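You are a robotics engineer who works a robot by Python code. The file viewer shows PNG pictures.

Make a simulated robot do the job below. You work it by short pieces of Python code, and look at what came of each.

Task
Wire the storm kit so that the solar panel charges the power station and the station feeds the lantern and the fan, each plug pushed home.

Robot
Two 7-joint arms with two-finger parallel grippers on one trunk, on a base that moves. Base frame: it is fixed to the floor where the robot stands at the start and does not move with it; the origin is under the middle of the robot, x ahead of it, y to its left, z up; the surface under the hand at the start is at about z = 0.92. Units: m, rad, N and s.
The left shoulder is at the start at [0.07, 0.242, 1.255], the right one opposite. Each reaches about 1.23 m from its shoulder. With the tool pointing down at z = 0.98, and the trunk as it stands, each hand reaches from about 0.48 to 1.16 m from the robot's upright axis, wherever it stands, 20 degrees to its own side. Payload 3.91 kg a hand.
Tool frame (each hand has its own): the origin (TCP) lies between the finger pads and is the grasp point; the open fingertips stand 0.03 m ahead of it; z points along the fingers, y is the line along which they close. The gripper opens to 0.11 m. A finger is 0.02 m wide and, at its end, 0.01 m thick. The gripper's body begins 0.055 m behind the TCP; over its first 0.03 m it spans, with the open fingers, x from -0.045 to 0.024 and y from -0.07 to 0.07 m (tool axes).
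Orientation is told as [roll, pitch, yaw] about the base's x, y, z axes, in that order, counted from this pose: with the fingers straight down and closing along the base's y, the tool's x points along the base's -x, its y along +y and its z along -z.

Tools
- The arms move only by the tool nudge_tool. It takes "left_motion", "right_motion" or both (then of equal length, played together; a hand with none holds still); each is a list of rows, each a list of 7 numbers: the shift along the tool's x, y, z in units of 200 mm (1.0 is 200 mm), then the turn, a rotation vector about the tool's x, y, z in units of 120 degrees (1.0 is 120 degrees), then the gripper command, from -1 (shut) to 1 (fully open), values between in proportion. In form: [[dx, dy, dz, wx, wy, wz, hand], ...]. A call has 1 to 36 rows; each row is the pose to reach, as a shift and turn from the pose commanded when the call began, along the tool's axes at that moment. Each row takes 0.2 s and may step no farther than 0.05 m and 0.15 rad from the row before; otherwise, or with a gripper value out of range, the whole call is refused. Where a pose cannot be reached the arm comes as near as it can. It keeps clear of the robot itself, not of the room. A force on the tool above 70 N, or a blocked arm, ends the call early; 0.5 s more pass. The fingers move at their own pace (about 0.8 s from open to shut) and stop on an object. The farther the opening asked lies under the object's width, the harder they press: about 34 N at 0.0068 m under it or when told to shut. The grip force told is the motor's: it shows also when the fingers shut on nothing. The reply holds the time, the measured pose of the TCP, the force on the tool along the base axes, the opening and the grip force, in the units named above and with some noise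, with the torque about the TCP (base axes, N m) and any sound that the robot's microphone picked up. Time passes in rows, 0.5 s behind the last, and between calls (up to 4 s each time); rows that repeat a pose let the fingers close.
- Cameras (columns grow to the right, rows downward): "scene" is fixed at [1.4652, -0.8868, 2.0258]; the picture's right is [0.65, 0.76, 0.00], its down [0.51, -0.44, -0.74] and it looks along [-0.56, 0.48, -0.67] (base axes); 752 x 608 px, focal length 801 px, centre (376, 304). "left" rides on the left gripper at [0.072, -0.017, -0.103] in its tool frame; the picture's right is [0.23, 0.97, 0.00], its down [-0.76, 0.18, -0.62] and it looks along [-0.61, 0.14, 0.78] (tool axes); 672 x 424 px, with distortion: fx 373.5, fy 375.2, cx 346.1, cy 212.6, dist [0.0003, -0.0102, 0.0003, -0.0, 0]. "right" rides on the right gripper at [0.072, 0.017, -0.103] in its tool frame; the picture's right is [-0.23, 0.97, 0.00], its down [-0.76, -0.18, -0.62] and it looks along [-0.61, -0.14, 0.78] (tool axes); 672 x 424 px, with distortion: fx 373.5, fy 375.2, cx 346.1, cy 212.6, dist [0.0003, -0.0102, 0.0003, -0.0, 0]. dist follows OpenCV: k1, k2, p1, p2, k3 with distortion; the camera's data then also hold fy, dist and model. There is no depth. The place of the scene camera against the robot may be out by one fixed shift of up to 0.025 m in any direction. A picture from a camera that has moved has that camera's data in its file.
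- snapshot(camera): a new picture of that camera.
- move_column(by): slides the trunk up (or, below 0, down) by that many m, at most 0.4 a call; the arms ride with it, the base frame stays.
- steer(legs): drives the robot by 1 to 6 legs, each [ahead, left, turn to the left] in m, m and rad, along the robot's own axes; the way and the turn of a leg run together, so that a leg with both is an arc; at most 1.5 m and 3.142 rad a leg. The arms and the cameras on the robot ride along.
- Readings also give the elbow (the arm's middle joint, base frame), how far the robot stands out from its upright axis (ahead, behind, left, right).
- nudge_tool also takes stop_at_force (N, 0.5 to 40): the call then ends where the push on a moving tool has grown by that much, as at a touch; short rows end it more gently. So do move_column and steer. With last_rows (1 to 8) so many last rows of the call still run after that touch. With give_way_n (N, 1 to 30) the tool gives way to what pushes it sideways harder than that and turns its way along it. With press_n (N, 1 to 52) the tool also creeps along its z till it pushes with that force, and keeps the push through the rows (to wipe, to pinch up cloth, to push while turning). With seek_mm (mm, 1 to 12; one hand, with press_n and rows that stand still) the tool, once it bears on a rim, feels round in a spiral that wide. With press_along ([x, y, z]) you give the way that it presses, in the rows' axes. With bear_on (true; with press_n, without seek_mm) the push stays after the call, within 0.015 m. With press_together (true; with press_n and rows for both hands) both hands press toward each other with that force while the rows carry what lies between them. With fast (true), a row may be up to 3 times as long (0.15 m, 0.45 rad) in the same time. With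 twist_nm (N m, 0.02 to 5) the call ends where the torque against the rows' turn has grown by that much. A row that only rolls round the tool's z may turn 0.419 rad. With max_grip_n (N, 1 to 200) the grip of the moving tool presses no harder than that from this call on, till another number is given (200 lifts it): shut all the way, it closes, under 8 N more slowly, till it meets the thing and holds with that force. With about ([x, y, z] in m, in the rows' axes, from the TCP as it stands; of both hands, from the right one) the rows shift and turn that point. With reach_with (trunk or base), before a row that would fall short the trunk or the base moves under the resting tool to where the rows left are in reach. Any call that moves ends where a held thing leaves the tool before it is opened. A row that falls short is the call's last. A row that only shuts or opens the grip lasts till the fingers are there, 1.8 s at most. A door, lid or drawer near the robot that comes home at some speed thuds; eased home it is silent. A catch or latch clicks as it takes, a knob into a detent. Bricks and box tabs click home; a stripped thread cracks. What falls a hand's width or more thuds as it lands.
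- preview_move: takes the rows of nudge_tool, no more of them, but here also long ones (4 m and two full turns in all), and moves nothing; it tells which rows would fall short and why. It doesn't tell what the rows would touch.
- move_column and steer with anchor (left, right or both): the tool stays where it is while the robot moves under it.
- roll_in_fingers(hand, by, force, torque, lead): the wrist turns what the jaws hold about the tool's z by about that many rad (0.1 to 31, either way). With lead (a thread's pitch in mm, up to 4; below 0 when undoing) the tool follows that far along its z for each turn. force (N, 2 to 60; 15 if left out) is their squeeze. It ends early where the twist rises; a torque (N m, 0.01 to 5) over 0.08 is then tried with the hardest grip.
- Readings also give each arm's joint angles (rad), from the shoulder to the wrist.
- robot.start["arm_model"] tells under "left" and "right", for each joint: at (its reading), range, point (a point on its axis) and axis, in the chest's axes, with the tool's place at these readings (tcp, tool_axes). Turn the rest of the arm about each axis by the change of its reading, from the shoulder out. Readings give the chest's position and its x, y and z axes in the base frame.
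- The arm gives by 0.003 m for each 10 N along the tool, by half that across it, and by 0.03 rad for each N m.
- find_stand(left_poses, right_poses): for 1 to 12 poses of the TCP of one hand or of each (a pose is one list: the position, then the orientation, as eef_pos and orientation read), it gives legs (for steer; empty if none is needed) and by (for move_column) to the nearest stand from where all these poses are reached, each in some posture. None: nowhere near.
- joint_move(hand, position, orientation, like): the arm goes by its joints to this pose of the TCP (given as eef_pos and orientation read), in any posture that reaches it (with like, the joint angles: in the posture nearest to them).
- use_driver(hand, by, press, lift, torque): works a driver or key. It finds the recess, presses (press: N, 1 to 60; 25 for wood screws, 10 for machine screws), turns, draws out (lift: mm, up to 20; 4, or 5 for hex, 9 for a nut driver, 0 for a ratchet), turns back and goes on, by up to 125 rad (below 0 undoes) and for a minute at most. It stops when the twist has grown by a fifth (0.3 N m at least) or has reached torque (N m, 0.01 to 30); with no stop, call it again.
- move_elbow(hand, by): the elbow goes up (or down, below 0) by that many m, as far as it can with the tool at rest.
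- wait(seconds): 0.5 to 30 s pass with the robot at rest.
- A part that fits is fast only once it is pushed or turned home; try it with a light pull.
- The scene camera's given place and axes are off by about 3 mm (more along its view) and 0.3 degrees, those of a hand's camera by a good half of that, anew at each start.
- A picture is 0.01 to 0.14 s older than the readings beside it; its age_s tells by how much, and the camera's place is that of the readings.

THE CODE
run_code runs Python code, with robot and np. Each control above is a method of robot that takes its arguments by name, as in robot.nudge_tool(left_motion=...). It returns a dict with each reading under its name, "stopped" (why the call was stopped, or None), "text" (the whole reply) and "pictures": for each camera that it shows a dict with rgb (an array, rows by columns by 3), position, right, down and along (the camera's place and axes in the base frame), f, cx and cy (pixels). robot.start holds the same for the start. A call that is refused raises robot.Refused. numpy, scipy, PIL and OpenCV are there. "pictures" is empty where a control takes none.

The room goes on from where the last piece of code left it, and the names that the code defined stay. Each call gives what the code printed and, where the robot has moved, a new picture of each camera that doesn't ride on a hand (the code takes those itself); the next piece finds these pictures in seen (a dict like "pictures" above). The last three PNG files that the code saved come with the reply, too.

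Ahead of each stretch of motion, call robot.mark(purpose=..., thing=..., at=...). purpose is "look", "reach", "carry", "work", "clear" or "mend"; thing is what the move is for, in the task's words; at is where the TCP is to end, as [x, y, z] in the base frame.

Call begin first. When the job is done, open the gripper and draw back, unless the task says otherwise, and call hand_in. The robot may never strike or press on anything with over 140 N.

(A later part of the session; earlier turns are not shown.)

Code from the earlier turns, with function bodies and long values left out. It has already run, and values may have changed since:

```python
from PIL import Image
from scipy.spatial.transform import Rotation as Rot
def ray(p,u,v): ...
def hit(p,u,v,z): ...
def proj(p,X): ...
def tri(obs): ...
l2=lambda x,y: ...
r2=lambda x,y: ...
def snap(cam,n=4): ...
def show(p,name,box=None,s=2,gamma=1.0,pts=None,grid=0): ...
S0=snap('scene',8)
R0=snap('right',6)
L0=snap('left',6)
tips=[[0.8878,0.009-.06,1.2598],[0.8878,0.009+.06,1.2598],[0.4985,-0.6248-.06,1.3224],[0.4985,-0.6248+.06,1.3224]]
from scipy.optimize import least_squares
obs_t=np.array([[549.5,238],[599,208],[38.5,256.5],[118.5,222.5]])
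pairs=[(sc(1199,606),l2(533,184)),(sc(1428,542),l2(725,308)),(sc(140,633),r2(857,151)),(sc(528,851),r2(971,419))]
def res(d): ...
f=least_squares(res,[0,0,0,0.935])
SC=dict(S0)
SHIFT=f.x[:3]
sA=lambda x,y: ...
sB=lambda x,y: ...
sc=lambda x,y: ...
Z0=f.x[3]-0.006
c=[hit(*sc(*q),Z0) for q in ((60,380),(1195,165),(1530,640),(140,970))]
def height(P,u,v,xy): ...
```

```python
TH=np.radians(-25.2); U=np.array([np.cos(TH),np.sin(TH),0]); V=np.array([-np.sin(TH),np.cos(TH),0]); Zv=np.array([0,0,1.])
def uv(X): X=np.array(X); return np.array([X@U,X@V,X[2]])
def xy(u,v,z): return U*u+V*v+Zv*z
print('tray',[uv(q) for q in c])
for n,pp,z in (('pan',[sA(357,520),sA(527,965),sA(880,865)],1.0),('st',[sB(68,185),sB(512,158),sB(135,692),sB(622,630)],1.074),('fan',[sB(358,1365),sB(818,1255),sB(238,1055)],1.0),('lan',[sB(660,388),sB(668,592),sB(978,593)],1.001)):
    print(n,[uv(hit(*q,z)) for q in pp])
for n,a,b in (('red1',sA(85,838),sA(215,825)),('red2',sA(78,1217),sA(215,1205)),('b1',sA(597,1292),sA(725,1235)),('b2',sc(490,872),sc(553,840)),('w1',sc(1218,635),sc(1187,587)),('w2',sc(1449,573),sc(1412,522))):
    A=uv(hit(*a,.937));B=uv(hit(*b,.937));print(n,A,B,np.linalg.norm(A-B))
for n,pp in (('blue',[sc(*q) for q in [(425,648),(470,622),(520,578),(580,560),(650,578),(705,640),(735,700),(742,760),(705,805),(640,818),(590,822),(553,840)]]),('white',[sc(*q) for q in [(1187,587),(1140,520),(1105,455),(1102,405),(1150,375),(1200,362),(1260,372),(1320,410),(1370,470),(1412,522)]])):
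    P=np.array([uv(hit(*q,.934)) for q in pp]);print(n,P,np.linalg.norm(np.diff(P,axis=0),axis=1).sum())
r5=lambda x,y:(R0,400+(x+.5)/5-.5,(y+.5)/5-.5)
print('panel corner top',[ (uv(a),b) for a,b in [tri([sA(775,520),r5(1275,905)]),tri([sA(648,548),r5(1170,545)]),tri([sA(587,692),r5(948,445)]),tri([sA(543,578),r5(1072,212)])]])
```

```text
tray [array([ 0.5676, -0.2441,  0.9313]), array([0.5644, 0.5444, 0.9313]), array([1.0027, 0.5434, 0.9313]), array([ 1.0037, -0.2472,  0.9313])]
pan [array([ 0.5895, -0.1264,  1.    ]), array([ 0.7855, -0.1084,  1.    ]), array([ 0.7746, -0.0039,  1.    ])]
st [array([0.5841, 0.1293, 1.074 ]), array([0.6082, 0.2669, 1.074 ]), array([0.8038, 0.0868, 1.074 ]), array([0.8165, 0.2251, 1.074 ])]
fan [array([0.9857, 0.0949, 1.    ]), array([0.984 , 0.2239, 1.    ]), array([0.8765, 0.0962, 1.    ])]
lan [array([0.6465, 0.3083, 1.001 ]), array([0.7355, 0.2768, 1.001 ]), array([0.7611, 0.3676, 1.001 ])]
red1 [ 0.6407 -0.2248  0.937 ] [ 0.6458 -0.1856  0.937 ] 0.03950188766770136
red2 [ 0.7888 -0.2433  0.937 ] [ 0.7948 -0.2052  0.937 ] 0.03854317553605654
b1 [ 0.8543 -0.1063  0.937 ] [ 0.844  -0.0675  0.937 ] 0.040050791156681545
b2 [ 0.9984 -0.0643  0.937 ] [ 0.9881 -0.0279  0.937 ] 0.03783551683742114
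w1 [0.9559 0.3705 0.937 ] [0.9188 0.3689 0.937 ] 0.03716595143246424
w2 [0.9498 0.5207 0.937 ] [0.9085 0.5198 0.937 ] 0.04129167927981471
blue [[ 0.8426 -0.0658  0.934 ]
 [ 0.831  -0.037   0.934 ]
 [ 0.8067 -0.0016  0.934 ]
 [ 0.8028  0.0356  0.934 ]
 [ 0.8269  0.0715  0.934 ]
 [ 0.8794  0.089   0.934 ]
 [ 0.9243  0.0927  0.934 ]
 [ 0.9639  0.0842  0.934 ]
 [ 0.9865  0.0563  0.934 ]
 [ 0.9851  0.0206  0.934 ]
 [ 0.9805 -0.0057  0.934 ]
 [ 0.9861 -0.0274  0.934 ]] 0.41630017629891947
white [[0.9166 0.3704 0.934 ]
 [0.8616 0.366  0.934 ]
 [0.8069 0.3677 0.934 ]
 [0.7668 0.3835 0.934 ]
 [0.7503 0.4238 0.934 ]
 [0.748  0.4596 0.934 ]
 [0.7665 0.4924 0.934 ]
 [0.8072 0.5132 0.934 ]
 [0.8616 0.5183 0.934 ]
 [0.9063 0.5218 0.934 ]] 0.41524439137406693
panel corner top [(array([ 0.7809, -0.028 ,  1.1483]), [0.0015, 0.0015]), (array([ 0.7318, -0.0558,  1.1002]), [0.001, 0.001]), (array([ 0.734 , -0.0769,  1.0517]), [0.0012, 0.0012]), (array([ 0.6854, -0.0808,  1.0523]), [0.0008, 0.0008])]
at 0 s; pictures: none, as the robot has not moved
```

```python
from scipy.spatial.transform import Slerp, RotationSpline
from scipy.interpolate import PchipInterpolator, CubicSpline
RB=np.diag([-1.,1,-1])
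def o2R(o): return Rot.from_euler('xyz',o).as_matrix()@RB
def R2o(R): return Rot.from_matrix(R@RB).as_euler('xyz')
def ori(yaw,tilt=0,roll=0):
    # yaw (deg, from tray u axis): heading of the tool's -x; tilt: fingers lean toward that heading
    return (Rot.from_euler('z',TH+np.radians(yaw))*Rot.from_euler('y',-np.radians(tilt))*Rot.from_euler('x',np.radians(roll))).as_matrix()@RB
last=dict(robot.start)
CMD={h:(np.array(last[h+'_eef_pos']),o2R([0,0,0])) for h in('left','right')}
GR={'left':1.0,'right':1.0}
def meas(h): return np.array(last[h+'_eef_pos']),o2R(last[h+'_orientation'])
def g_of(w): return float(np.clip(w/0.055-1,-1,1))
def path(h,wps,n=None,step=0.04,astep=0.12,ease=True):
    # wps: list of (pos,R,grip)
    P=[CMD[h][0]]+[np.array(w[0],float) for w in wps]; Rs=[CMD[h][1]]+[w[1] for w in wps]
    G=[GR[h]]
    for w in wps: G.append(w[2] if len(w)>2 and w[2] is not None else G[-1])
    rr=Rot.from_matrix(np.array(Rs))
    d=[max(np.linalg.norm(P[i+1]-P[i])/step,(rr[i+1]*rr[i].inv()).magnitude()/astep,0.3) for i in range(len(wps))]
    s=np.r_[0,np.cumsum(d)]
    fp=PchipInterpolator(s,np.array(P)); fr=Slerp(s,rr)
    N=n or int(np.ceil(s[-1]))+(2 if ease and s[-1]>1.5 else 0)
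    while True:
        if ease and N>3:
            w=np.ones(N); w[0]=w[-1]=0.35; w[1]=w[-2]=0.75
        else: w=np.ones(N)
        t=np.clip(np.cumsum(w)/w.sum()*s[-1],0,s[-1])
        pp=fp(t); r=fr(t); g=np.interp(t,s,G)
        dp=np.linalg.norm(np.diff(np.vstack([P[0],pp]),axis=0),axis=1).max()
        ra=Rot.concatenate([rr[0],r]); da=(ra[1:]*ra[:-1].inv()).magnitude().max()
        if (dp<0.0485 and da<0.145) or n: break
        N+=1
    return [(pp[i],r[i].as_matrix(),float(g[i])) for i in range(N)]
def rows(h,poses):
    p0,R0_=CMD[h]; out=[]
    for p,R,g in poses:
        out.append([float(x) for x in list(R0_.T@(p-p0)/0.2)+list(Rot.from_matrix(R0_.T@R).as_rotvec()/np.radians(120))]+[float(np.clip(g,-1,1))])
    return out
def plan(left=None,right=None,**k):
    W={h:w for h,w in(('left',left),('right',right)) if w}
    PP={h:path(h,w,**k) for h,w in W.items()}
    N=max(len(p) for p in PP.values()); k.pop('n',None)
    return {h:(PP[h] if len(PP[h])==N else path(h,W[h],n=N,**k)) for h in W}
def preview(PP):
    r=robot.preview_move(**{h+'_motion':rows(h,p) for h,p in PP.items()}); print(len(list(PP.values())[0]),'rows:',r['text']); return r
def report(r,hs=('left','right')):
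    print('t',r.get('clock'),'stopped',r['stopped'])
    for h in hs:
        p,R=meas(h)
        print(h,'uv',uv(p),'err',np.round((p-CMD[h][0])*1000,1),'aerr',np.round(Rot.from_matrix(R@CMD[h][1].T).as_rotvec(),3),'F(uv)',np.round(uv(r[h+'_force']),1),'w',r[h+'_gripper_width'],'grip',r[h+'_finger_force'],'q',r[h+'_joint angles'],'elb',r[h+'_elbow'])
    print(' | '.join(l for l in r['text'].split('\n') if not l.startswith(('left_','right_','clock','trunk','robot x','stands','chest'))))
def run(PP,**k):
    global last
    r=robot.nudge_tool(**{h+'_motion':rows(h,p) for h,p in PP.items()},**k); last=r
    for h,p in PP.items():
        GR[h]=p[-1][2]
        CMD[h]=(p[-1][0].copy(),p[-1][1].copy()) if not r['stopped'] else meas(h)
    report(r,tuple(PP)); return r
CAMP={'left':np.array([0.072,-0.017,-0.103]),'right':np.array([0.072,0.017,-0.103])}
CAMR={}
for h,P in(('left',L0),('right',R0)):
    p,R=meas(h); CAMR[h]=R.T@np.stack([P['right'],P['down'],P['along']],1); CAMP[h]=R.T@(P['position']-p); print(CAMP[h],CAMR[h])
def vcam(h,p,R):
    M=R@CAMR[h]; return dict(position=p+R@CAMP[h],right=M[:,0],down=M[:,1],along=M[:,2],f=373.5,fy=375.2,cx=346.1,cy=212.6,dist=L0['dist'])
PR=(xy(0.54,-0.01,1.23),ori(42,22)); PL=(xy(0.58,0.33,1.24),ori(-13,12))
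for h,P,T in(('right',PR,[(0.6,.125,.97),(.8,.09,.97),(.7,.11,1.07),(.876,.16,.97)]),('left',PL,[(.69,.29,.965),(.65,.35,.965),(.6,.2,.97),(.7,.25,.97)])):
    C=vcam(h,*P);print(h,uv(C['position']),proj(C,[xy(*t) for t in T]))
PP=plan(left=[PL],right=[(xy(0.60,-0.2,1.30),ori(35,10)),PR]);preview(PP)
```

```text
[ 0.073  -0.0165 -0.1044] [[ 0.228  -0.763  -0.6049]
 [ 0.9737  0.1788  0.1415]
 [ 0.0002 -0.6211  0.7837]]
[ 0.0725  0.017  -0.1042] [[-0.226  -0.7624 -0.6064]
 [ 0.9741 -0.1781 -0.1392]
 [-0.002  -0.6221  0.7829]]
right [ 0.4497 -0.0685  1.2995] [[411.5579  30.1388]
 [296.5274 144.4547]
 [355.9135 166.3367]
 [318.599  186.1802]]
left [0.4856 0.3349 1.327 ] [[320.0278  70.6019]
 [380.1387  33.0427]
 [209.6822 -26.1516]
 [282.5201  81.0274]]
13 rows: right hand would fall short: row 11, 12, 13 (row 11: joint 4 at its end (1 is at the shoulder); short by 0.034 m and 0.035 rad; the last pose is in reach with the trunk moved by -0.05 m; with reach_with the robot looks for a place from which the rows are in reach)
at 0 s; pictures: scene
```

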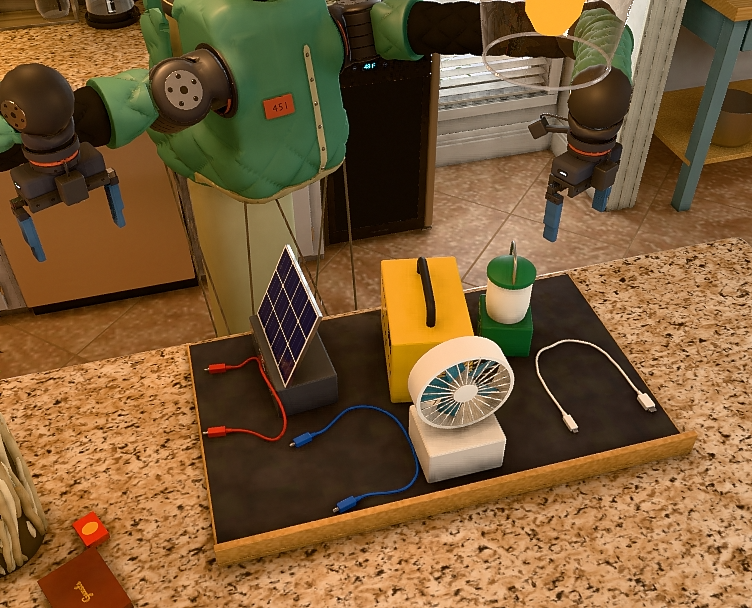

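```python
print('vase',uv(hit(*r2(380,170),0.92)),uv(hit(SC,20,530,0.92)))
PR=(xy(0.70,-0.22,1.20),ori(90,12))
PP=plan(left=[PL],right=[PR]);r=preview(PP)
if 'short' not in r['text']:
    robot.mark(purpose='look',thing='sockets of the solar panel, power station and lantern',at=list(PR[0]))
    run(PP)
    L1=snap('left');R1=snap('right');show(L1,'l.png',gamma=0.75);show(R1,'r.png',gamma=0.75)
```

```text
vase [ 0.8784 -0.5489  0.92  ] [ 0.8924 -0.5387  0.92  ]
12 rows: right hand would fall short: row 5, 6, 7, 8, 9, 10, 11, 12 (row 5: joint 7 at its end (1 is at the shoulder); short by 0.01 m and 0.052 rad; another posture of the arm reaches the last pose; with reach_with the robot looks for a place from which the rows are in reach)
at 0 s; pictures: scene
```

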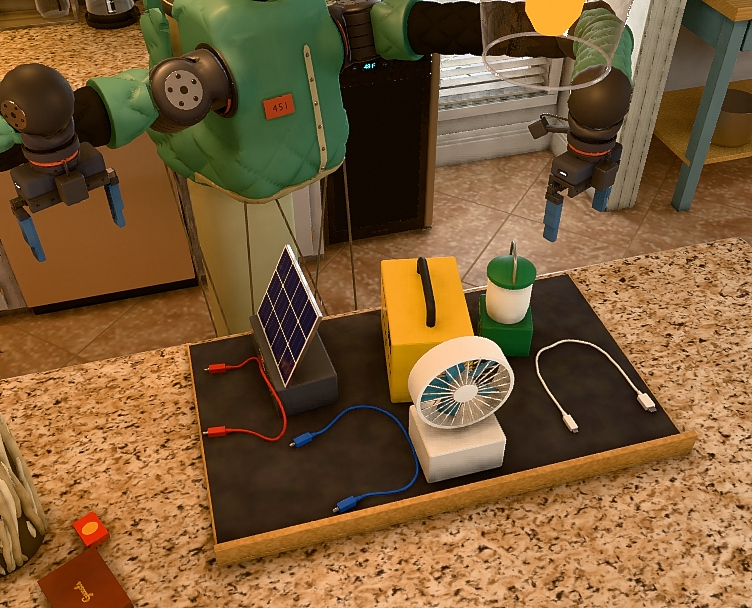

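```python
AM=robot.start['arm_model']
def chest(r=None):
    r=r or last; return np.array(r['chest position']),np.array(r['chest axes']).T
def fk(h,q,ch=None,full=False):
    m=AM[h]; R=np.eye(3); t=np.zeros(3); pts=[];axs=[]
    for i in range(7):
        a=np.array(m['axis'][i]);a/=np.linalg.norm(a);p=np.array(m['point'][i])
        pts.append(R@p+t);axs.append(R@a)
        K=np.array([[0,-a[2],a[1]],[a[2],0,-a[0]],[-a[1],a[0],0]]);th=q[i]-m['at'][i]
        Ri=np.eye(3)+np.sin(th)*K+(1-np.cos(th))*K@K; t=t+R@(p-Ri@p); R=R@Ri
    cp,cR=ch or chest()
    P=cp+cR@(R@np.array(m['tcp'])+t); RR=cR@R@np.array(m['tool_axes']).T
    if full: return P,RR,np.array([cp+cR@p for p in pts]),np.array([cR@a for a in axs])
    return P,RR
for h in('left','right'):
    P,RR,pts,_=fk(h,last[h+'_joint angles'],full=True);print(P,last[h+'_eef_pos'],R2o(RR),pts)
def ik(h,p,R,q0,ch=None,it=80):
    q=np.array(q0,float); lim=np.array(AM[h]['range'])
    for k in range(it):
        P,RR,pts,axs=fk(h,q,ch,True)
        e=np.r_[p-P,0.3*Rot.from_matrix(R@RR.T).as_rotvec()]
        if np.linalg.norm(e)<2e-4: break
        J=np.vstack([np.cross(axs,P-pts).T,0.3*axs.T])
        for rep in range(3):
            dq=J.T@np.linalg.solve(J@J.T+1e-4*np.eye(6),e)
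            bad=((q<=lim[:,0]+0.031)&(dq<0))|((q>=lim[:,1]-0.031)&(dq>0))
            if not bad.any(): break
            J[:,bad]=0
        dq*=min(1,0.3/max(np.abs(dq).max(),1e-9)); q=np.clip(q+dq,lim[:,0]+0.03,lim[:,1]-0.03)
    return q,float(np.linalg.norm(e))
def ikpath(h,poses,q0=None,ch=None,verbose=True):
    q=np.array(last[h+'_joint angles'] if q0 is None else q0);worst=0
    for p,R,*_ in poses:
        q,e=ik(h,p,R,q,ch);worst=max(worst,e)
    if verbose:
        pts=fk(h,q,ch,True)[2];print(h,'q',np.round(q,2),'err',round(worst,4),'elbow',uv(pts[3]),'wrist',uv(pts[5]))
    return q,worst
for W in ([(xy(0.70,-0.22,1.20),ori(-90,-45))],[(xy(0.70,-0.15,1.26),ori(-90,-50))],[(xy(0.70,-0.08,1.26),ori(-90,-50))],[(xy(0.60,-0.05,1.24),ori(35,5))]):
    ikpath('right',path('right',W))
```

```text
[0.8766 0.0139 1.2997] [0.8878, 0.009, 1.2898] [-0.0033 -0.007   0.0004] [[0.0697 0.1551 1.255 ]
 [0.0697 0.2417 1.2551]
 [0.2176 0.299  1.2894]
 [0.5745 0.3981 1.3758]
 [0.6909 0.29   1.4164]
 [0.8753 0.0145 1.4896]
 [0.8756 0.0143 1.4347]]
[ 0.4868 -0.6198  1.3601] [0.4985, -0.6248, 1.3524] [-0.0032 -0.0079  0.0011] [[ 0.0697 -0.1567  1.2551]
 [ 0.0697 -0.2433  1.2551]
 [ 0.0613 -0.4049  1.2677]
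 [ 0.0733 -0.7818  1.3168]
 [ 0.2125 -0.7528  1.3986]
 [ 0.4852 -0.6192  1.5502]
 [ 0.4857 -0.6193  1.4952]]
right q [ 0.55  1.92 -0.6   2.14 -0.64  0.9  -1.07] err 0.0001 elbow [ 0.3301 -0.6823  1.414 ] wrist [ 0.7    -0.3545  1.3344]
right q [ 0.41  1.84 -0.3   2.16 -0.66  0.88 -0.89] err 0.0001 elbow [ 0.3716 -0.6734  1.3914] wrist [ 0.7    -0.2957  1.3821]
right q [ 0.    1.94  0.05  2.18 -0.58  0.72 -0.89] err 0.0001 elbow [ 0.4137 -0.63    1.454 ] wrist [ 0.7    -0.2257  1.3821]
right q [-0.29  2.19  0.5   2.35 -1.1   1.2  -2.36] err 0.0 elbow [ 0.4616 -0.5257  1.5624] wrist [ 0.5864 -0.0595  1.4293]
at 0 s; pictures: none, as the robot has not moved
```

```python
PR=(xy(0.69,-0.21,1.24),ori(-90,-55))
PP=plan(left=[PL],right=[PR]);r=preview(PP)
if 'short' not in r['text']:
    robot.mark(purpose='look',thing='sockets of the solar panel, power station and lantern',at=list(PR[0]))
    run(PP)
    L1=snap('left');R1=snap('right');show(L1,'l.png',gamma=0.75);show(R1,'r.png',gamma=0.75)
```

```text
20 rows: every row is in reach
t 5.2 stopped None
left uv [0.5759 0.3317 1.2429] err [-3.   3.3  2.9] aerr [-0.003  0.001  0.005] F(uv) [-0.2 -0.7  0.4] w 0.1099 grip 0.0 q [1.724, 0.688, -1.382, 2.054, -1.475, 1.604, -2.419] elb [0.5054, 0.5589, 1.3278]
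right uv [ 0.6885 -0.2086  1.2422] err [-0.8  1.9  2.2] aerr [-0.    -0.003 -0.002] F(uv) [ 0.1 -0.3 -0.2] w 0.11 grip 0.0 q [0.572, 2.014, -0.623, 2.176, -0.337, 0.827, -1.279] elb [-0.0171, -0.7385, 1.4494]
left joints allow a turn about the tool's z of: [0.524, -5.411] | right joints allow a turn about the tool's z of: [5.061, -2.094]
at 5 s; pictures: scene, l.png, r.png
```

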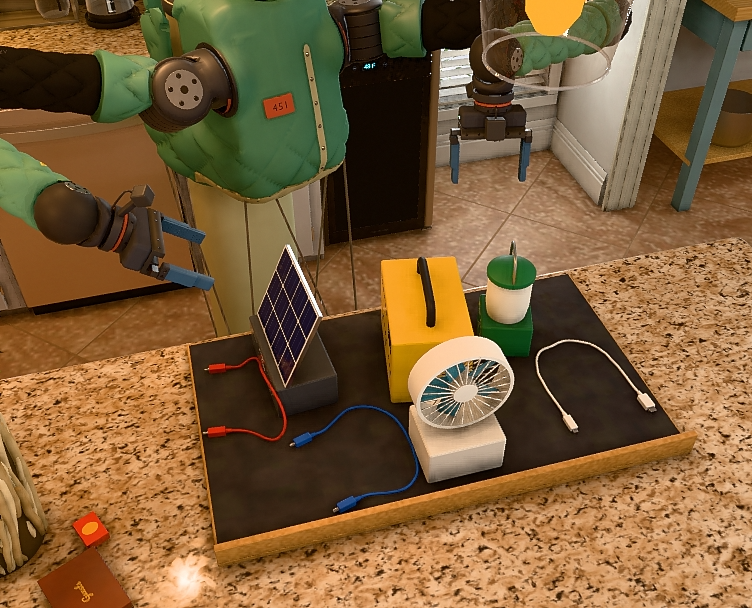

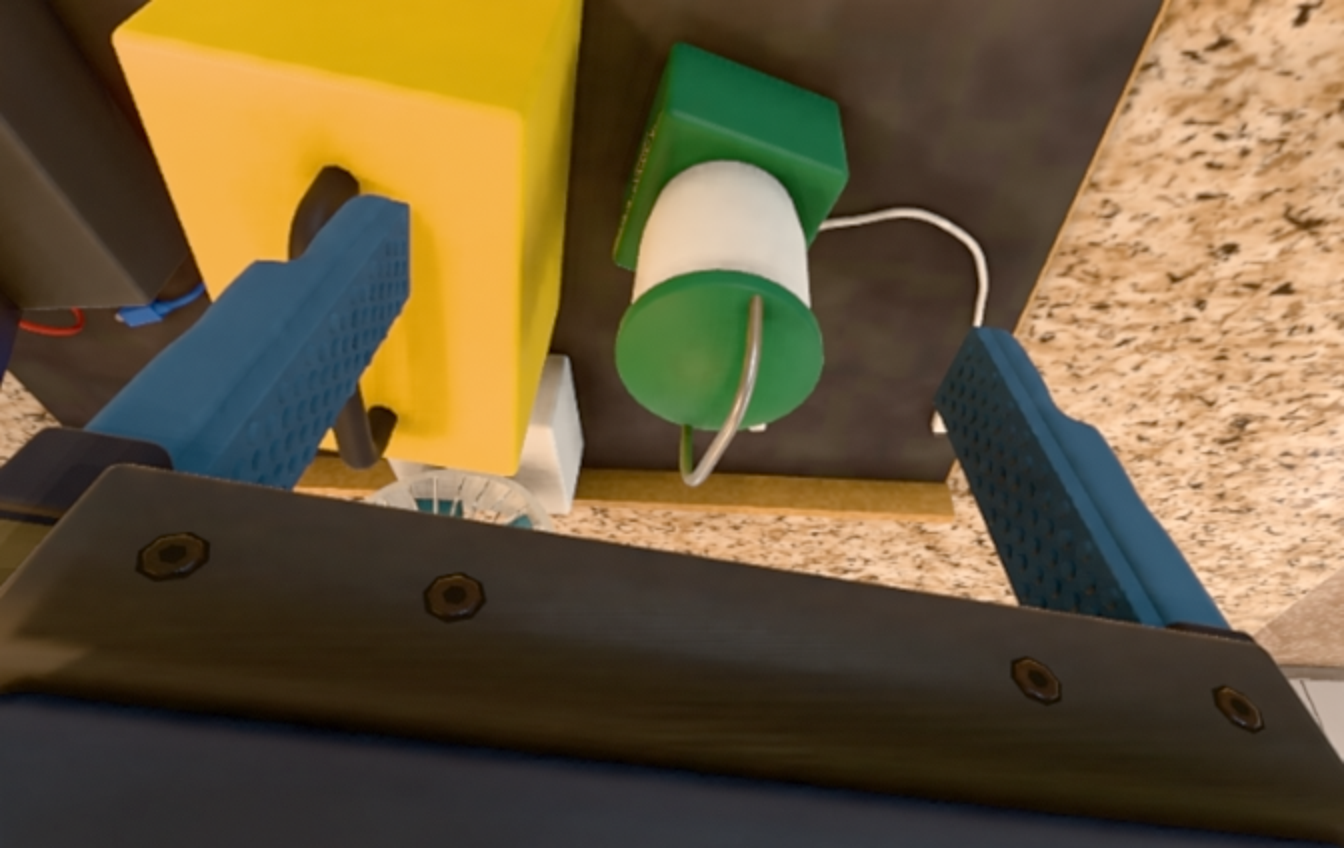

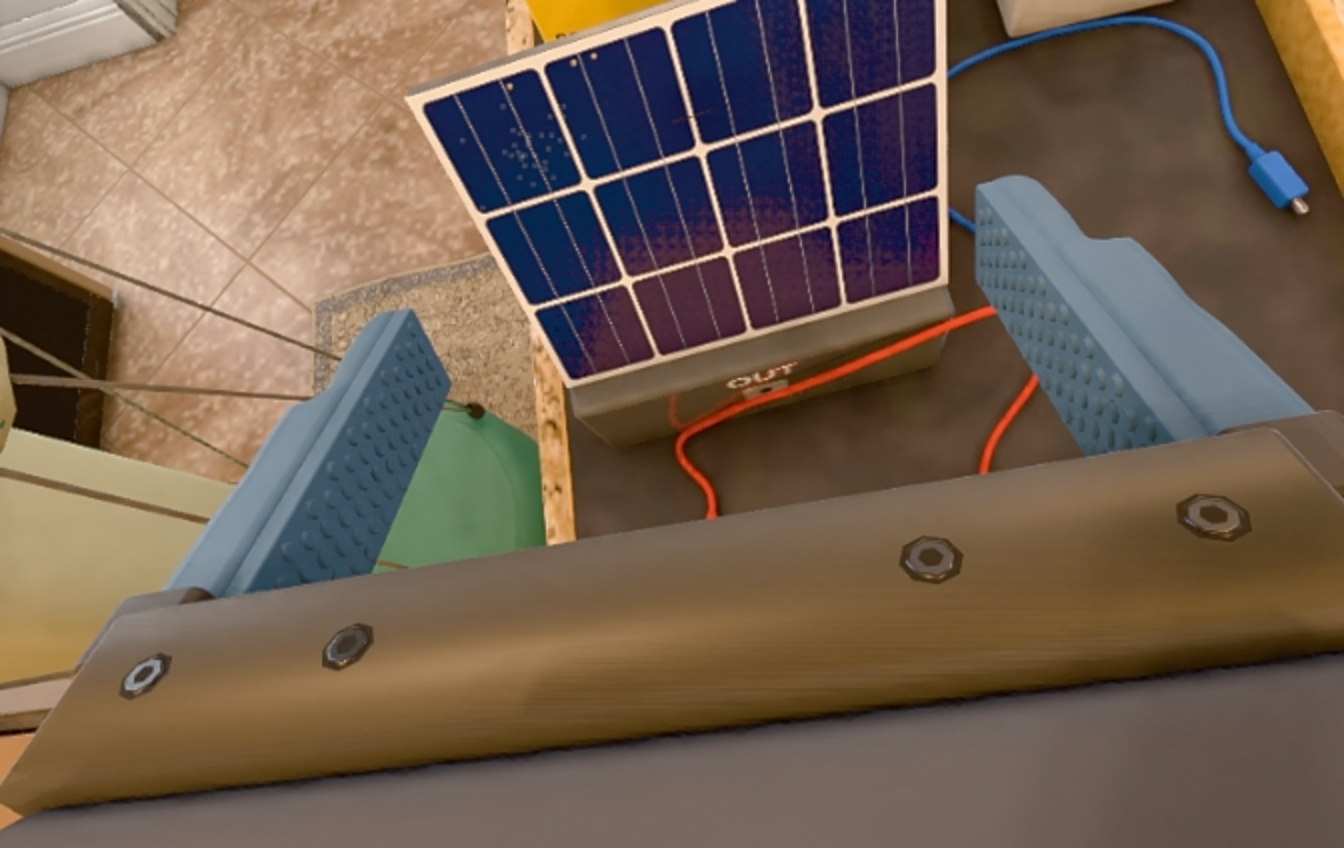

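```python
PR=(xy(0.71,-0.02,1.225),ori(-90,-55))
C=vcam('right',*PR);print(uv(C['position']),proj(C,[xy(*t) for t in [(0.6,.125,.95),(.8,.09,.95),(.6,.125,1.07),(.8,.09,1.07),(.876,.16,.97),(.7,-.04,1.15)]]))
PP=plan(right=[PR]);r=preview(PP)
if 'short' not in r['text']:
    robot.mark(purpose='look',thing='sockets of the power station and fan',at=list(PR[0]))
    run(PP)
    R2=snap('right',8);show(R2,'r.png',gamma=0.75)
    show(R2,'r2.png',(230,30,530,230),5,gamma=0.9)
```

```text
[ 0.727  -0.0638  1.3442] [[282.5199 170.0122]
 [459.1878 163.7629]
 [236.0386 119.2563]
 [474.7418 104.0339]
 [518.8048  82.7257]
 [358.3081 278.76  ]]
7 rows: every row is in reach
t 7.2 stopped None
right uv [ 0.7094 -0.0185  1.2288] err [0.1 1.6 3.8] aerr [-0.    -0.003 -0.002] F(uv) [-0.7 -0.7 -0.1] w 0.11 grip 0.1 q [-0.236, 1.99, 0.204, 2.203, -0.473, 0.517, -0.997] elb [0.1583, -0.7346, 1.4679]
right joints allow a turn about the tool's z of: [5.061, -2.269]
at 7 s; pictures: scene, r.png, r2.png
```

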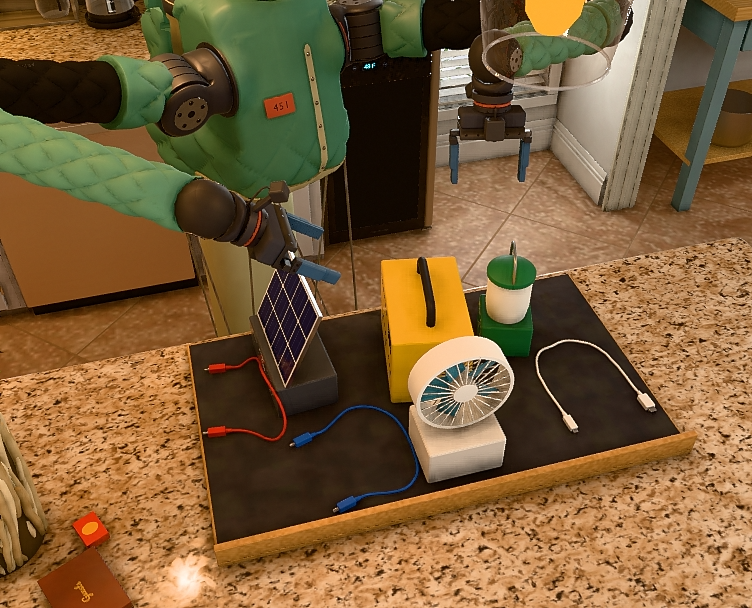

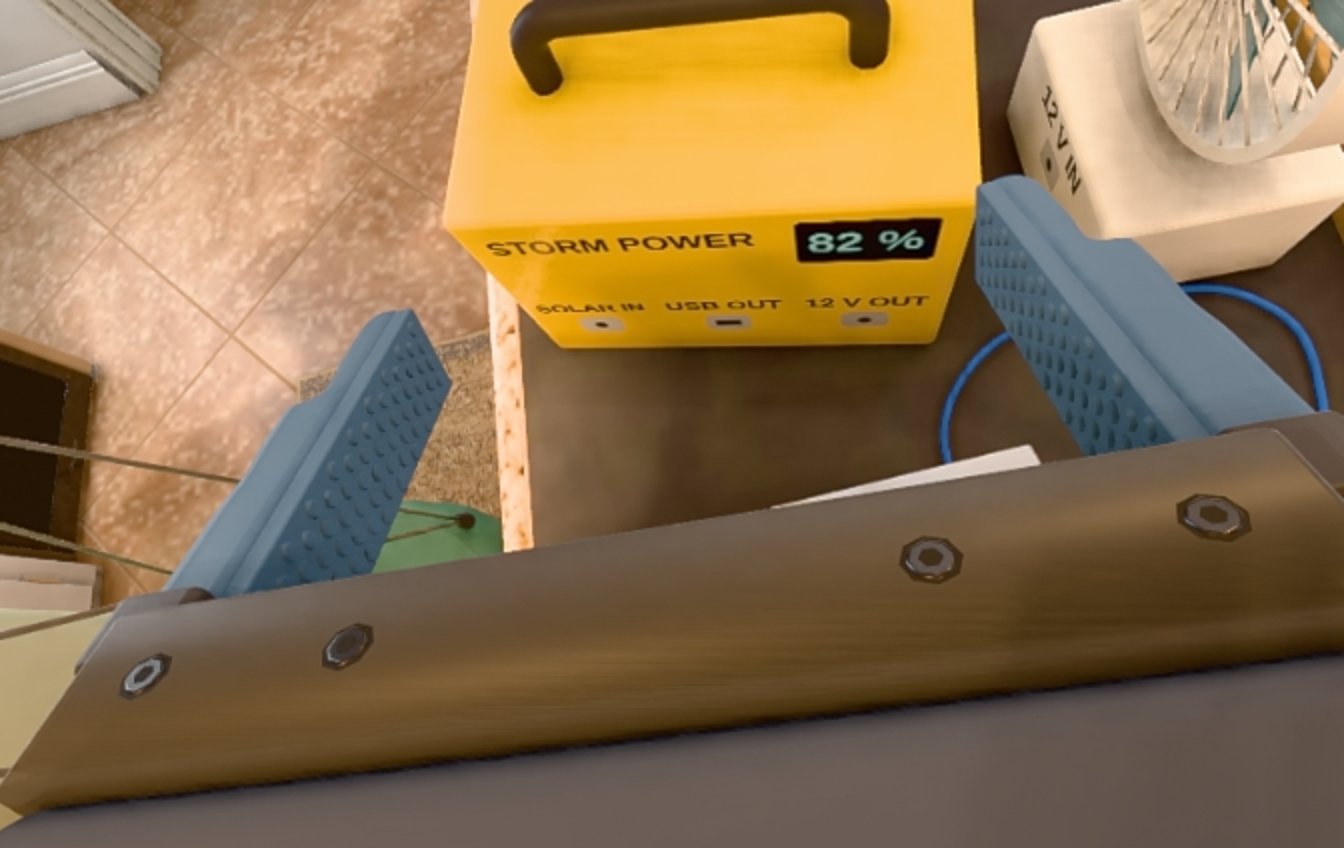

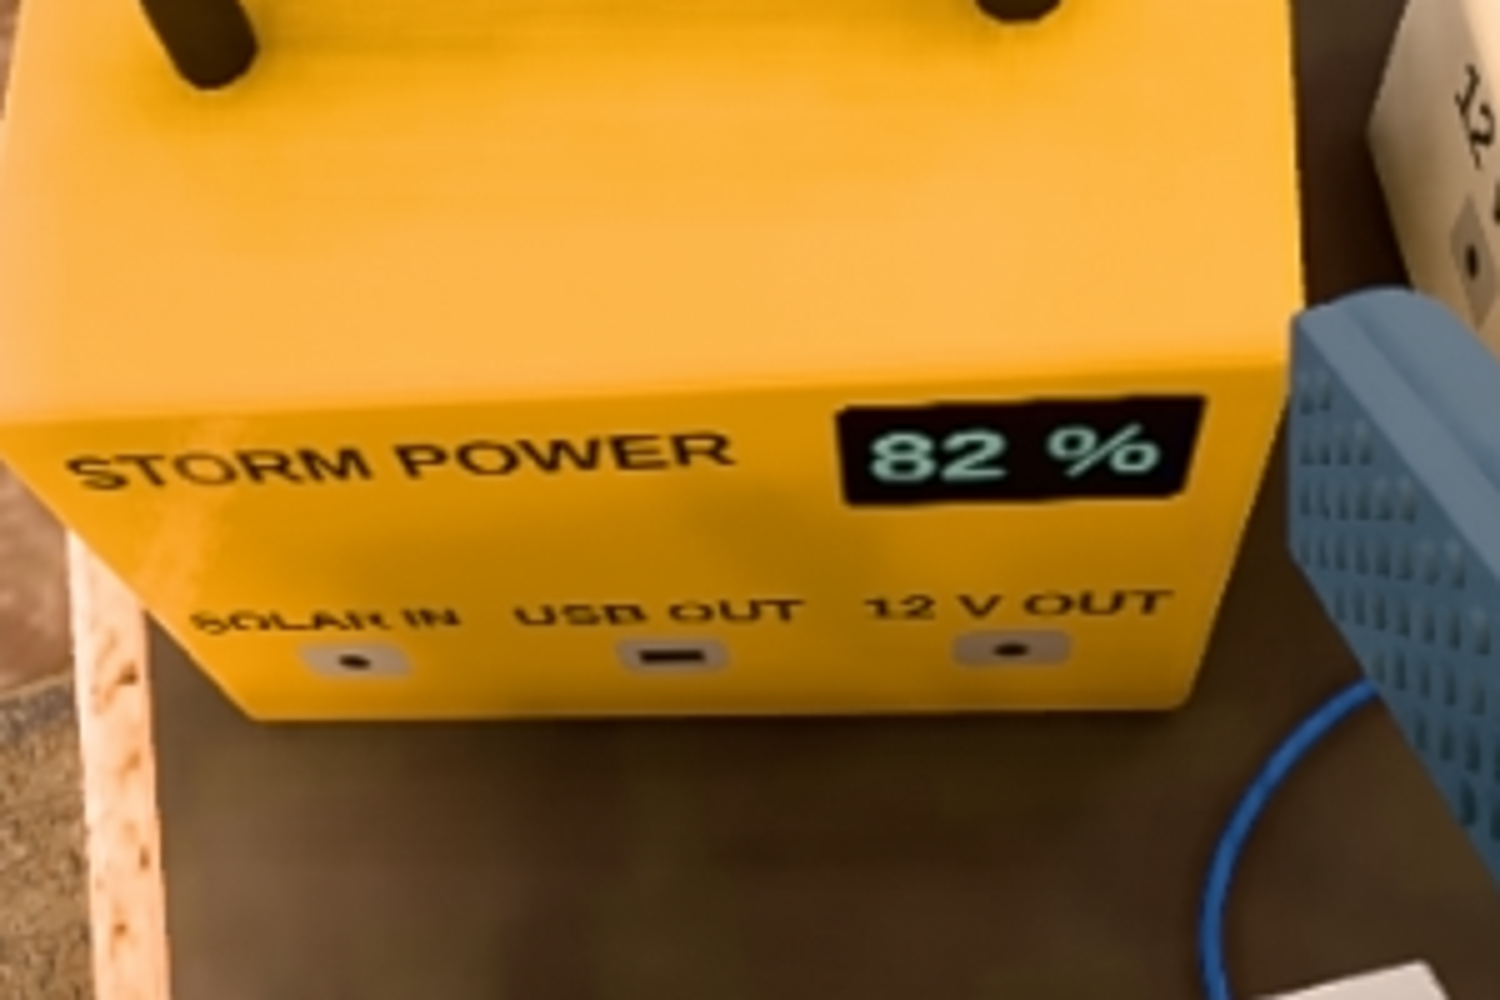

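```python
def im2(P): return lambda x,y:(P,(x+.5)/2-.5,(y+.5)/2-.5)
a1=im2(R1);a2=im2(R2);b1=im2(L1);a0=im2(R0)
def T(*o):
    X,e=tri(o); return uv(X),e
print('grid')
G=[T(a1(586,185),sA(557,330)),T(a1(700,148),sA(600,440),r5(1322,295)),T(a1(817,112),sA(648,548),r5(1170,545)),T(a1(627,281),sA(500,468)),T(a1(729,252),sA(543,578),r5(1072,212)),T(a1(834,222),sA(587,692),r5(948,445))]
for g in G: print(g)
print('corners',T(a1(407,97),sA(577,92)),T(a1(567,386),sA(403,497)),T(a1(947,285),sA(572,945)))
print('top right',T(a2(1040,462),r5(1275,905),sA(775,520)))
print('b2',T(a1(1280,180),a0(971,419),sc(528,851)))
print('station', T(a2(443,226),b1(110,37),sB(68,185)),T(a2(980,198),sB(135,692)),T(b1(523,110),sB(512,158)),T(b1(518,474),sB(622,630)))
print('st bottom',uv(hit(*a2(565,349),0.931)),uv(hit(*a2(935,344),0.931)))
print('panel socket',T(a1(765,390),r5(716,88)))
show(R1,'r.png',(260,150,520,270),6,0.6,grid=10)
show(L1,'l.png',(280,10,440,260),5,0.7,grid=10)
```

```text
grid
(array([ 0.6353, -0.0633,  1.1023]), [0.0013, 0.0013])
(array([ 0.6836, -0.0592,  1.1009]), [0.0025, 0.0023, 0.001])
(array([ 0.7321, -0.0551,  1.1012]), [0.0021, 0.002, 0.0009])
(array([ 0.6374, -0.0844,  1.0548]), [0.0014, 0.0014])
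(array([ 0.6856, -0.0802,  1.0529]), [0.0016, 0.0016, 0.0006])
(array([ 0.7344, -0.0763,  1.0524]), [0.0016, 0.0018, 0.0009])
corners (array([ 0.5846, -0.0442,  1.1496]), [0.0025, 0.0025]) (array([ 0.5879, -0.1102,  1.0057]), [0.0015, 0.0015]) (array([ 0.7867, -0.0953,  1.0058]), [0.0001, 0.0001])
top right (array([ 0.782 , -0.0278,  1.149 ]), [0.0015, 0.0019, 0.0017])
b2 (array([ 0.9916, -0.0424,  0.9374]), [0.0018, 0.0018, 0.0002])
station (array([0.5905, 0.1282, 1.0817]), [0.002, 0.0004, 0.002]) (array([0.8084, 0.0869, 1.08  ]), [0.0019, 0.0019]) (array([0.6142, 0.2639, 1.0793]), [0.0005, 0.0005]) (array([0.8268, 0.2226, 1.0843]), [0.0021, 0.0021])
st bottom [0.5903 0.1315 0.931 ] [0.809  0.0884 0.931 ]
panel socket (array([ 0.6879, -0.1158,  0.9595]), [0.0004, 0.0004])
at 7 s; pictures: r.png, l.png
```

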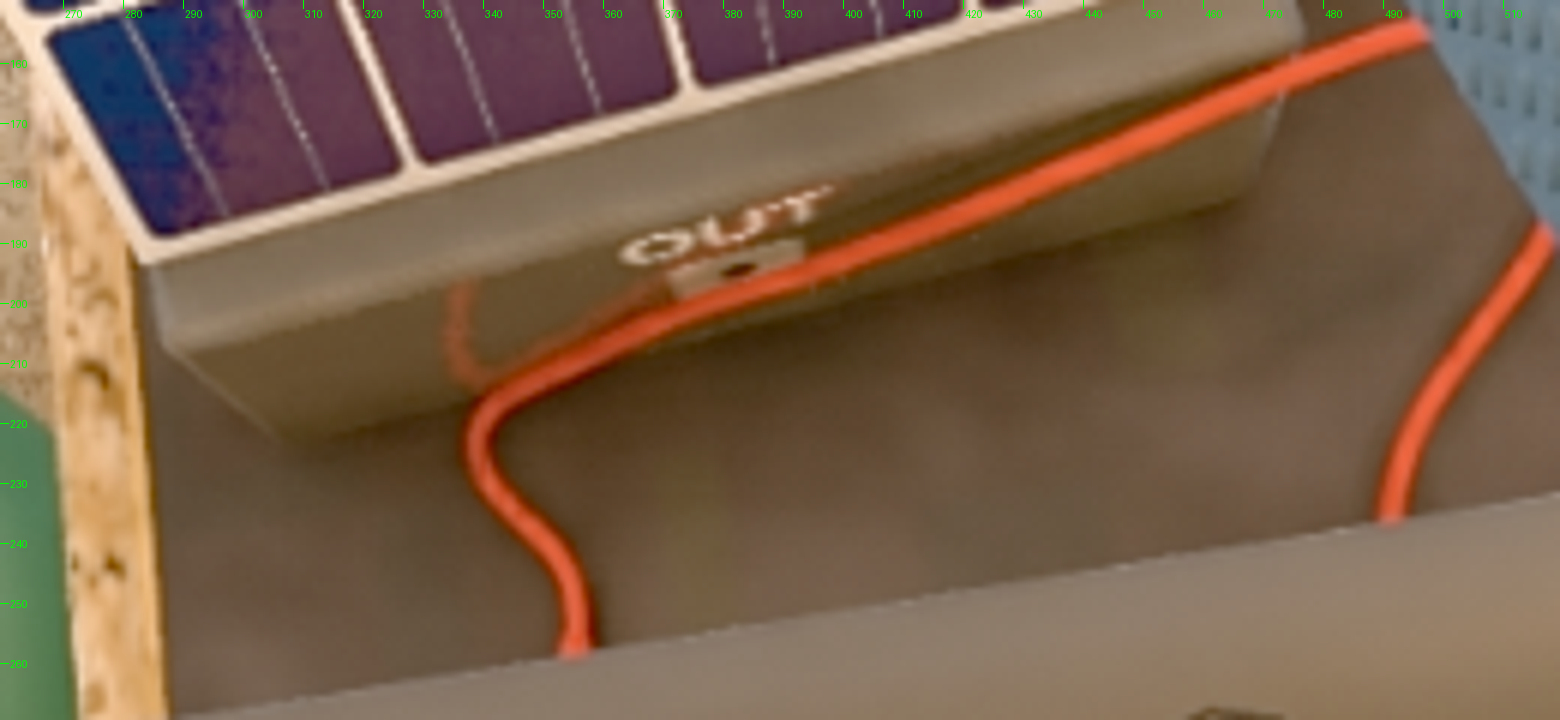

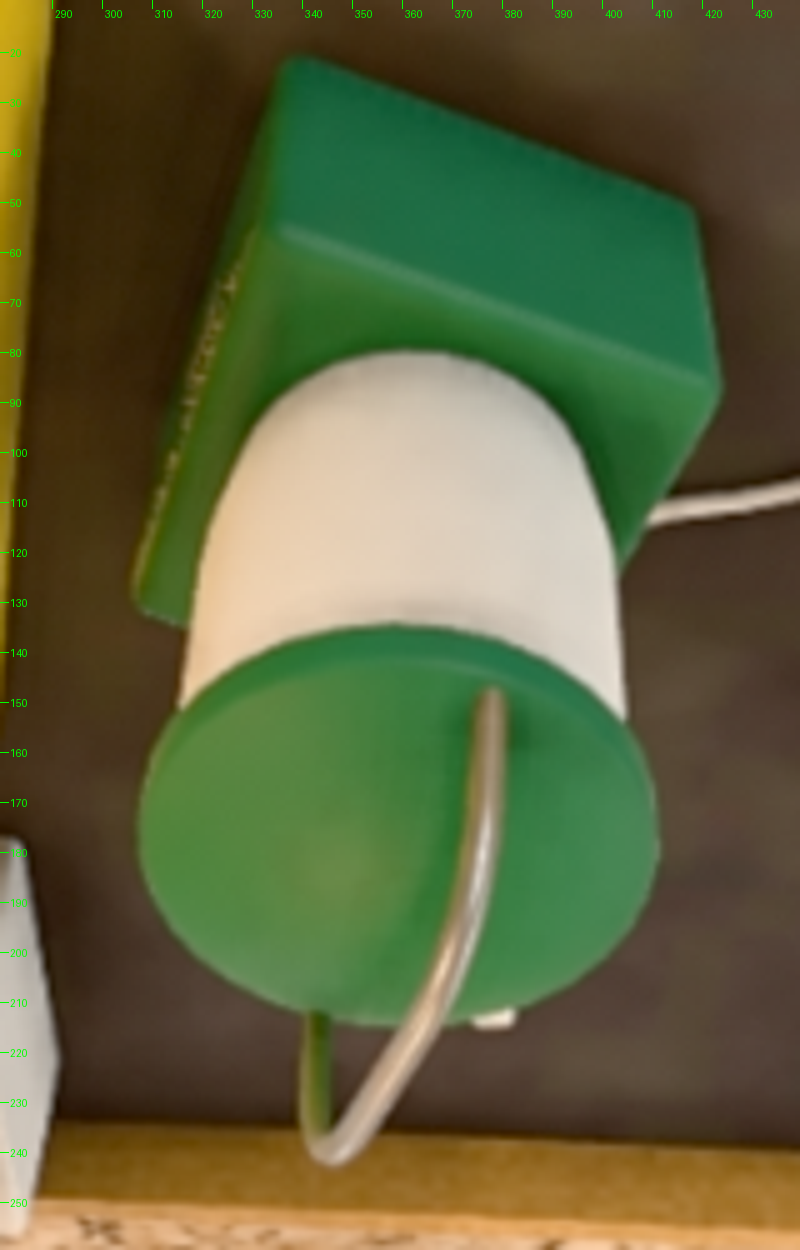

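```python
corr=[(sA(557,330),a1(586,185)),(sA(600,440),a1(700,148),r5(1322,295)),(sA(648,548),a1(817,112),r5(1170,545)),(sA(500,468),a1(627,281)),(sA(543,578),a1(729,252),r5(1072,212)),(sA(587,692),a1(834,222),r5(948,445)),
 (sA(572,945),a1(947,285)),(sc(528,851),a1(1280,180),a0(971,419)),(sB(68,185),a2(443,226),b1(110,37)),(sB(512,158),b1(523,110)),(sc(1199,606),im2(L0)(533,184)),(sc(1428,542),im2(L0)(725,308)),(sc(140,633),a0(857,151))]
def SCam(d):
    P=dict(S0);P['position']=S0['position']+d[:3];M=Rot.from_rotvec(d[3:6]).as_matrix()
    for k in('right','down','along'):P[k]=M@S0[k]
    return P
def res(d):
    P=SCam(d); r=list((proj(P,tips)-obs_t).ravel()*0.7)
    for cc in corr:
        ob=[(P,)+cc[0][1:]]+list(cc[1:]); X,_=tri(ob)
        for p,u,v in ob: r+=list(proj(p,X)[0]-[u,v])
    return r+list(d[3:6]/0.005)+list(d[:3]/0.02)
f=least_squares(res,np.r_[SHIFT,0,0,0]);print(f.x,np.sqrt(np.mean(f.fun**2)))
SCd=f.x; SC.update(SCam(SCd))
for cc in corr: print(T(*cc))
# red cable
def redmask(P):
    a=P['rgb'];return np.argwhere((a[...,0]>150)&(a[...,1]<0.45*a[...,0])&(a[...,2]<0.35*a[...,0]))[:,::-1]
from scipy.spatial import cKDTree
trees=[(P,cKDTree(redmask(P))) for P in (R0,R1)]
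pl=[(215,825),(280,820),(330,795),(370,768),(405,775),(425,830),(460,905),(505,980),(550,1055),(572,1130),(565,1200),(530,1245),(490,1258),(440,1245),(370,1212),(290,1200),(215,1205)]
zs=np.linspace(0.933,1.0,68)
for q in pl:
    X=np.array([hit(*sA(*q),z) for z in zs]); o=[]
    for P,t in trees:
        dd=t.query(proj(P,X))[0]; k=dd<max(dd.min()+0.3,0.8); o.append((round(zs[k].mean(),3),round(dd.min(),1)))
    print(q,o,uv(hit(*sA(*q),o[0][0])))
c5=lambda x,y:(L1,280+(x+.5)/5-.5,10+(y+.5)/5-.5)
print('lantern',T(c5(272,228),sB(660,388)),T(c5(130,600),sB(668,592)),T(c5(398,835),sB(850,245)),T(c5(492,690),sB(848,150)))
print([uv(hit(*q,0.931)) for q in(c5(287,52),c5(697,208))],[uv(hit(*q,1.001)) for q in(c5(272,228),c5(725,385),c5(130,600))])
```

```text
[-0.0006 -0.0097 -0.0159 -0.0009  0.0049 -0.0012] 0.6613547151829712
(array([ 0.635 , -0.0631,  1.1039]), [0.0, 0.0])
(array([ 0.6833, -0.0592,  1.1021]), [0.0007, 0.0019, 0.0013])
(array([ 0.7317, -0.0552,  1.1024]), [0.0005, 0.0015, 0.0011])
(array([ 0.6373, -0.0844,  1.0572]), [0.0001, 0.0001])
(array([ 0.6853, -0.0805,  1.0547]), [0.0002, 0.0011, 0.001])
(array([ 0.734 , -0.0766,  1.0541]), [0.0005, 0.0012, 0.0009])
(array([ 0.786 , -0.0954,  1.0082]), [0.0007, 0.0007])
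(array([ 0.9904, -0.043 ,  0.9391]), [0.0008, 0.0018, 0.0019])
(array([0.5901, 0.1287, 1.0826]), [0.0009, 0.0009, 0.0001])
(array([0.6135, 0.2645, 1.0808]), [0.0006, 0.0006])
(array([0.9347, 0.3683, 0.9403]), [0.0008, 0.0008])
(array([0.9276, 0.5173, 0.9417]), [0.0001, 0.0001])
(array([ 0.7887, -0.2207,  0.9382]), [0.001, 0.001])
(215, 825) [(np.float64(1.0), np.float64(39.5)), (np.float64(0.944), np.float64(5.5))] [ 0.7038 -0.185   1.    ]
(280, 820) [(np.float64(1.0), np.float64(24.4)), (np.float64(0.938), np.float64(0.3))] [ 0.7069 -0.1666  1.    ]
(330, 795) [(np.float64(0.999), np.float64(10.4)), (np.float64(0.934), np.float64(0.1))] [ 0.6998 -0.1511  0.999 ]
(370, 768) [(np.float64(0.994), np.float64(0.3)), (np.float64(0.938), np.float64(0.2))] [ 0.687  -0.1378  0.994 ]
(405, 775) [(np.float64(0.975), np.float64(2.2)), (np.float64(0.965), np.float64(0.1))] [ 0.6737 -0.1272  0.975 ]
(425, 830) [(np.float64(0.973), np.float64(0.1)), (np.float64(0.986), np.float64(0.1))] [ 0.696  -0.1251  0.973 ]
(460, 905) [(np.float64(0.988), np.float64(0.1)), (np.float64(0.99), np.float64(0.3))] [ 0.7429 -0.1211  0.988 ]
(505, 980) [(np.float64(0.979), np.float64(0.6)), (np.float64(0.985), np.float64(0.1))] [ 0.7668 -0.1131  0.979 ]
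(550, 1055) [(np.float64(0.952), np.float64(4.2)), (np.float64(0.981), np.float64(0.1))] [ 0.7744 -0.1037  0.952 ]
(572, 1130) [(np.float64(0.934), np.float64(12.0)), (np.float64(0.965), np.float64(4.7))] [ 0.7885 -0.1013  0.934 ]
(565, 1200) [(np.float64(0.96), np.float64(6.4)), (np.float64(0.944), np.float64(15.6))] [ 0.8352 -0.11    0.96  ]
(530, 1245) [(np.float64(0.948), np.float64(0.5)), (np.float64(0.942), np.float64(8.3))] [ 0.8384 -0.1215  0.948 ]
(490, 1258) [(np.float64(0.941), np.float64(0.3)), (np.float64(0.941), np.float64(0.2))] [ 0.8342 -0.1327  0.941 ]
(440, 1245) [(np.float64(0.937), np.float64(0.1)), (np.float64(0.935), np.float64(0.2))] [ 0.8225 -0.1453  0.937 ]
(370, 1212) [(np.float64(0.937), np.float64(0.4)), (np.float64(0.936), np.float64(0.2))] [ 0.8053 -0.1625  0.937 ]
(290, 1200) [(np.float64(0.936), np.float64(0.3)), (np.float64(0.94), np.float64(5.0))] [ 0.794  -0.1838  0.936 ]
(215, 1205) [(np.float64(0.936), np.float64(0.2)), (np.float64(0.944), np.float64(24.0))] [ 0.79   -0.2047  0.936 ]
lantern (array([0.6504, 0.308 , 1.0066]), [0.0014, 0.0014]) (array([0.7368, 0.2761, 1.0045]), [0.0001, 0.0001]) (array([0.707 , 0.3363, 1.1035]), [0.0, 0.0]) (array([0.6704, 0.35  , 1.1086]), [0.0003, 0.0003])
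[array([0.6524, 0.3071, 0.931 ]), array([0.6833, 0.3965, 0.931 ])] [array([0.6539, 0.3088, 1.001 ]), array([0.6831, 0.3966, 1.001 ]), array([0.7396, 0.2756, 1.001 ])]
at 7 s; pictures: none, as the robot has not moved
```

```python
print('counter edge',[uv(hit(SC,*q,0.92)) for q in((2,378),(100,362),(700,247))], uv(hit(*a1(545,540),0.92)))
print('tray edge',[uv(hit(*a0(*q),0.93)) for q in((850,0),(790,220),(730,400))])
print('boxes',[uv(hit(*a0(*q),0.93)) for q in((540,222),(563,290),(580,418))])
Rg=ori(4.7,0,-25); dz=Rg[:,2]; nfront=-Rg[:,1]
top=xy(0.683,-0.036,1.151)
Pg=top+0.02*dz-0.004*nfront; print(uv(Pg),uv(dz),uv(nfront))
W=[(Pg-0.095*dz,Rg,g_of(0.05)),(Pg-0.055*dz,Rg,g_of(0.05))]
PP=plan(right=W);preview(PP)
q,_=ikpath('right',PP['right']+[(Pg,Rg)])
PANC=xy(0.6835,-0.064,0)   # base centre
def rotz(a): return Rot.from_euler('z',np.radians(a)).as_matrix()
def carried(pose,c0,c1,a,dzz):
    M=rotz(a); return (c1+M@(pose[0]-c0)+Zv*dzz,M@pose[1])
PARK=xy(0.675,-0.33,0)
seq=[carried((Pg,Rg),PANC,PANC+(PARK-PANC)*t,-184.7*t,0.08) for t in np.linspace(0,1,12)]+[carried((Pg,Rg),PANC,PARK,-184.7,-0.01)]
for s_ in seq: q,_=ikpath('right',[s_],q)
```

```text
counter edge [array([ 0.5398, -0.5879,  0.92  ]), array([ 0.5466, -0.4117,  0.92  ]), array([0.5422, 0.8756, 0.92  ])] [ 0.5364 -0.1716  0.92  ]
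tray edge [array([ 0.7041, -0.2552,  0.93  ]), array([ 0.8493, -0.2506,  0.93  ]), array([ 1.0187, -0.2547,  0.93  ])]
boxes [array([ 0.8893, -0.4313,  0.93  ]), array([ 0.9418, -0.4089,  0.93  ]), array([ 1.0659, -0.381 ,  0.93  ])]
[ 0.6834 -0.0408  1.1312] [ 0.0346 -0.4212 -0.9063] [ 0.0743 -0.9033  0.4226]
21 rows: every row is in reach
right q [-0.63  2.49  0.47  2.15 -1.21  1.34 -1.81] err 0.0 elbow [ 0.5577 -0.3514  1.593 ] wrist [0.6768 0.0392 1.3034]
right q [-0.52  2.48  0.5   2.12 -1.12  1.45 -1.89] err 0.0 elbow [ 0.5218 -0.3737  1.6203] wrist [0.6768 0.0392 1.3834]
right q [-0.5   2.46  0.43  2.08 -1.02  1.47 -1.71] err 0.0 elbow [ 0.5171 -0.3875  1.6176] wrist [0.7061 0.0125 1.3834]
right q [-0.47  2.43  0.37  2.05 -0.93  1.49 -1.53] err 0.0 elbow [ 0.5097 -0.4069  1.6135] wrist [ 0.7334 -0.0227  1.3834]
right q [-0.43  2.39  0.29  2.02 -0.85  1.49 -1.35] err 0.0 elbow [ 0.4986 -0.4311  1.6083] wrist [ 0.7564 -0.0656  1.3834]
right q [-0.37  2.35  0.2   2.   -0.77  1.47 -1.17] err 0.0 elbow [ 0.483  -0.4589  1.6025] wrist [ 0.7729 -0.1145  1.3834]
right q [-0.29  2.31  0.09  1.99 -0.71  1.44 -0.98] err 0.0 elbow [ 0.4621 -0.4884  1.5967] wrist [ 0.7815 -0.1674  1.3834]
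right q [-0.2   2.27 -0.03  1.99 -0.65  1.4  -0.8 ] err 0.0 elbow [ 0.4355 -0.5173  1.5922] wrist [ 0.7815 -0.2218  1.3834]
right q [-0.09  2.26 -0.16  2.   -0.59  1.33 -0.62] err 0.0 elbow [ 0.4036 -0.5419  1.5914] wrist [ 0.7727 -0.2751  1.3834]
right q [ 0.03  2.27 -0.31  2.01 -0.54  1.24 -0.45] err 0.0 elbow [ 0.3679 -0.5584  1.597 ] wrist [ 0.7558 -0.3248  1.3834]
right q [ 0.12  2.31 -0.45  2.04 -0.48  1.14 -0.29] err 0.0 elbow [ 0.3309 -0.5647  1.6098] wrist [ 0.7322 -0.3688  1.3834]
right q [ 0.19  2.37 -0.58  2.07 -0.41  1.01 -0.14] err 0.0 elbow [ 0.2956 -0.5614  1.6276] wrist [ 0.7038 -0.4054  1.3834]
right q [ 0.23  2.43 -0.69  2.11 -0.34  0.88  0.01] err 0.0 elbow [ 0.2646 -0.5495  1.6484] wrist [ 0.6731 -0.4334  1.3834]
right q [ 0.15  2.34 -0.73  2.14 -0.41  0.73 -0.01] err 0.0001 elbow [ 0.3141 -0.5656  1.6163] wrist [ 0.6731 -0.4334  1.2934]
at 7 s; pictures: scene
```

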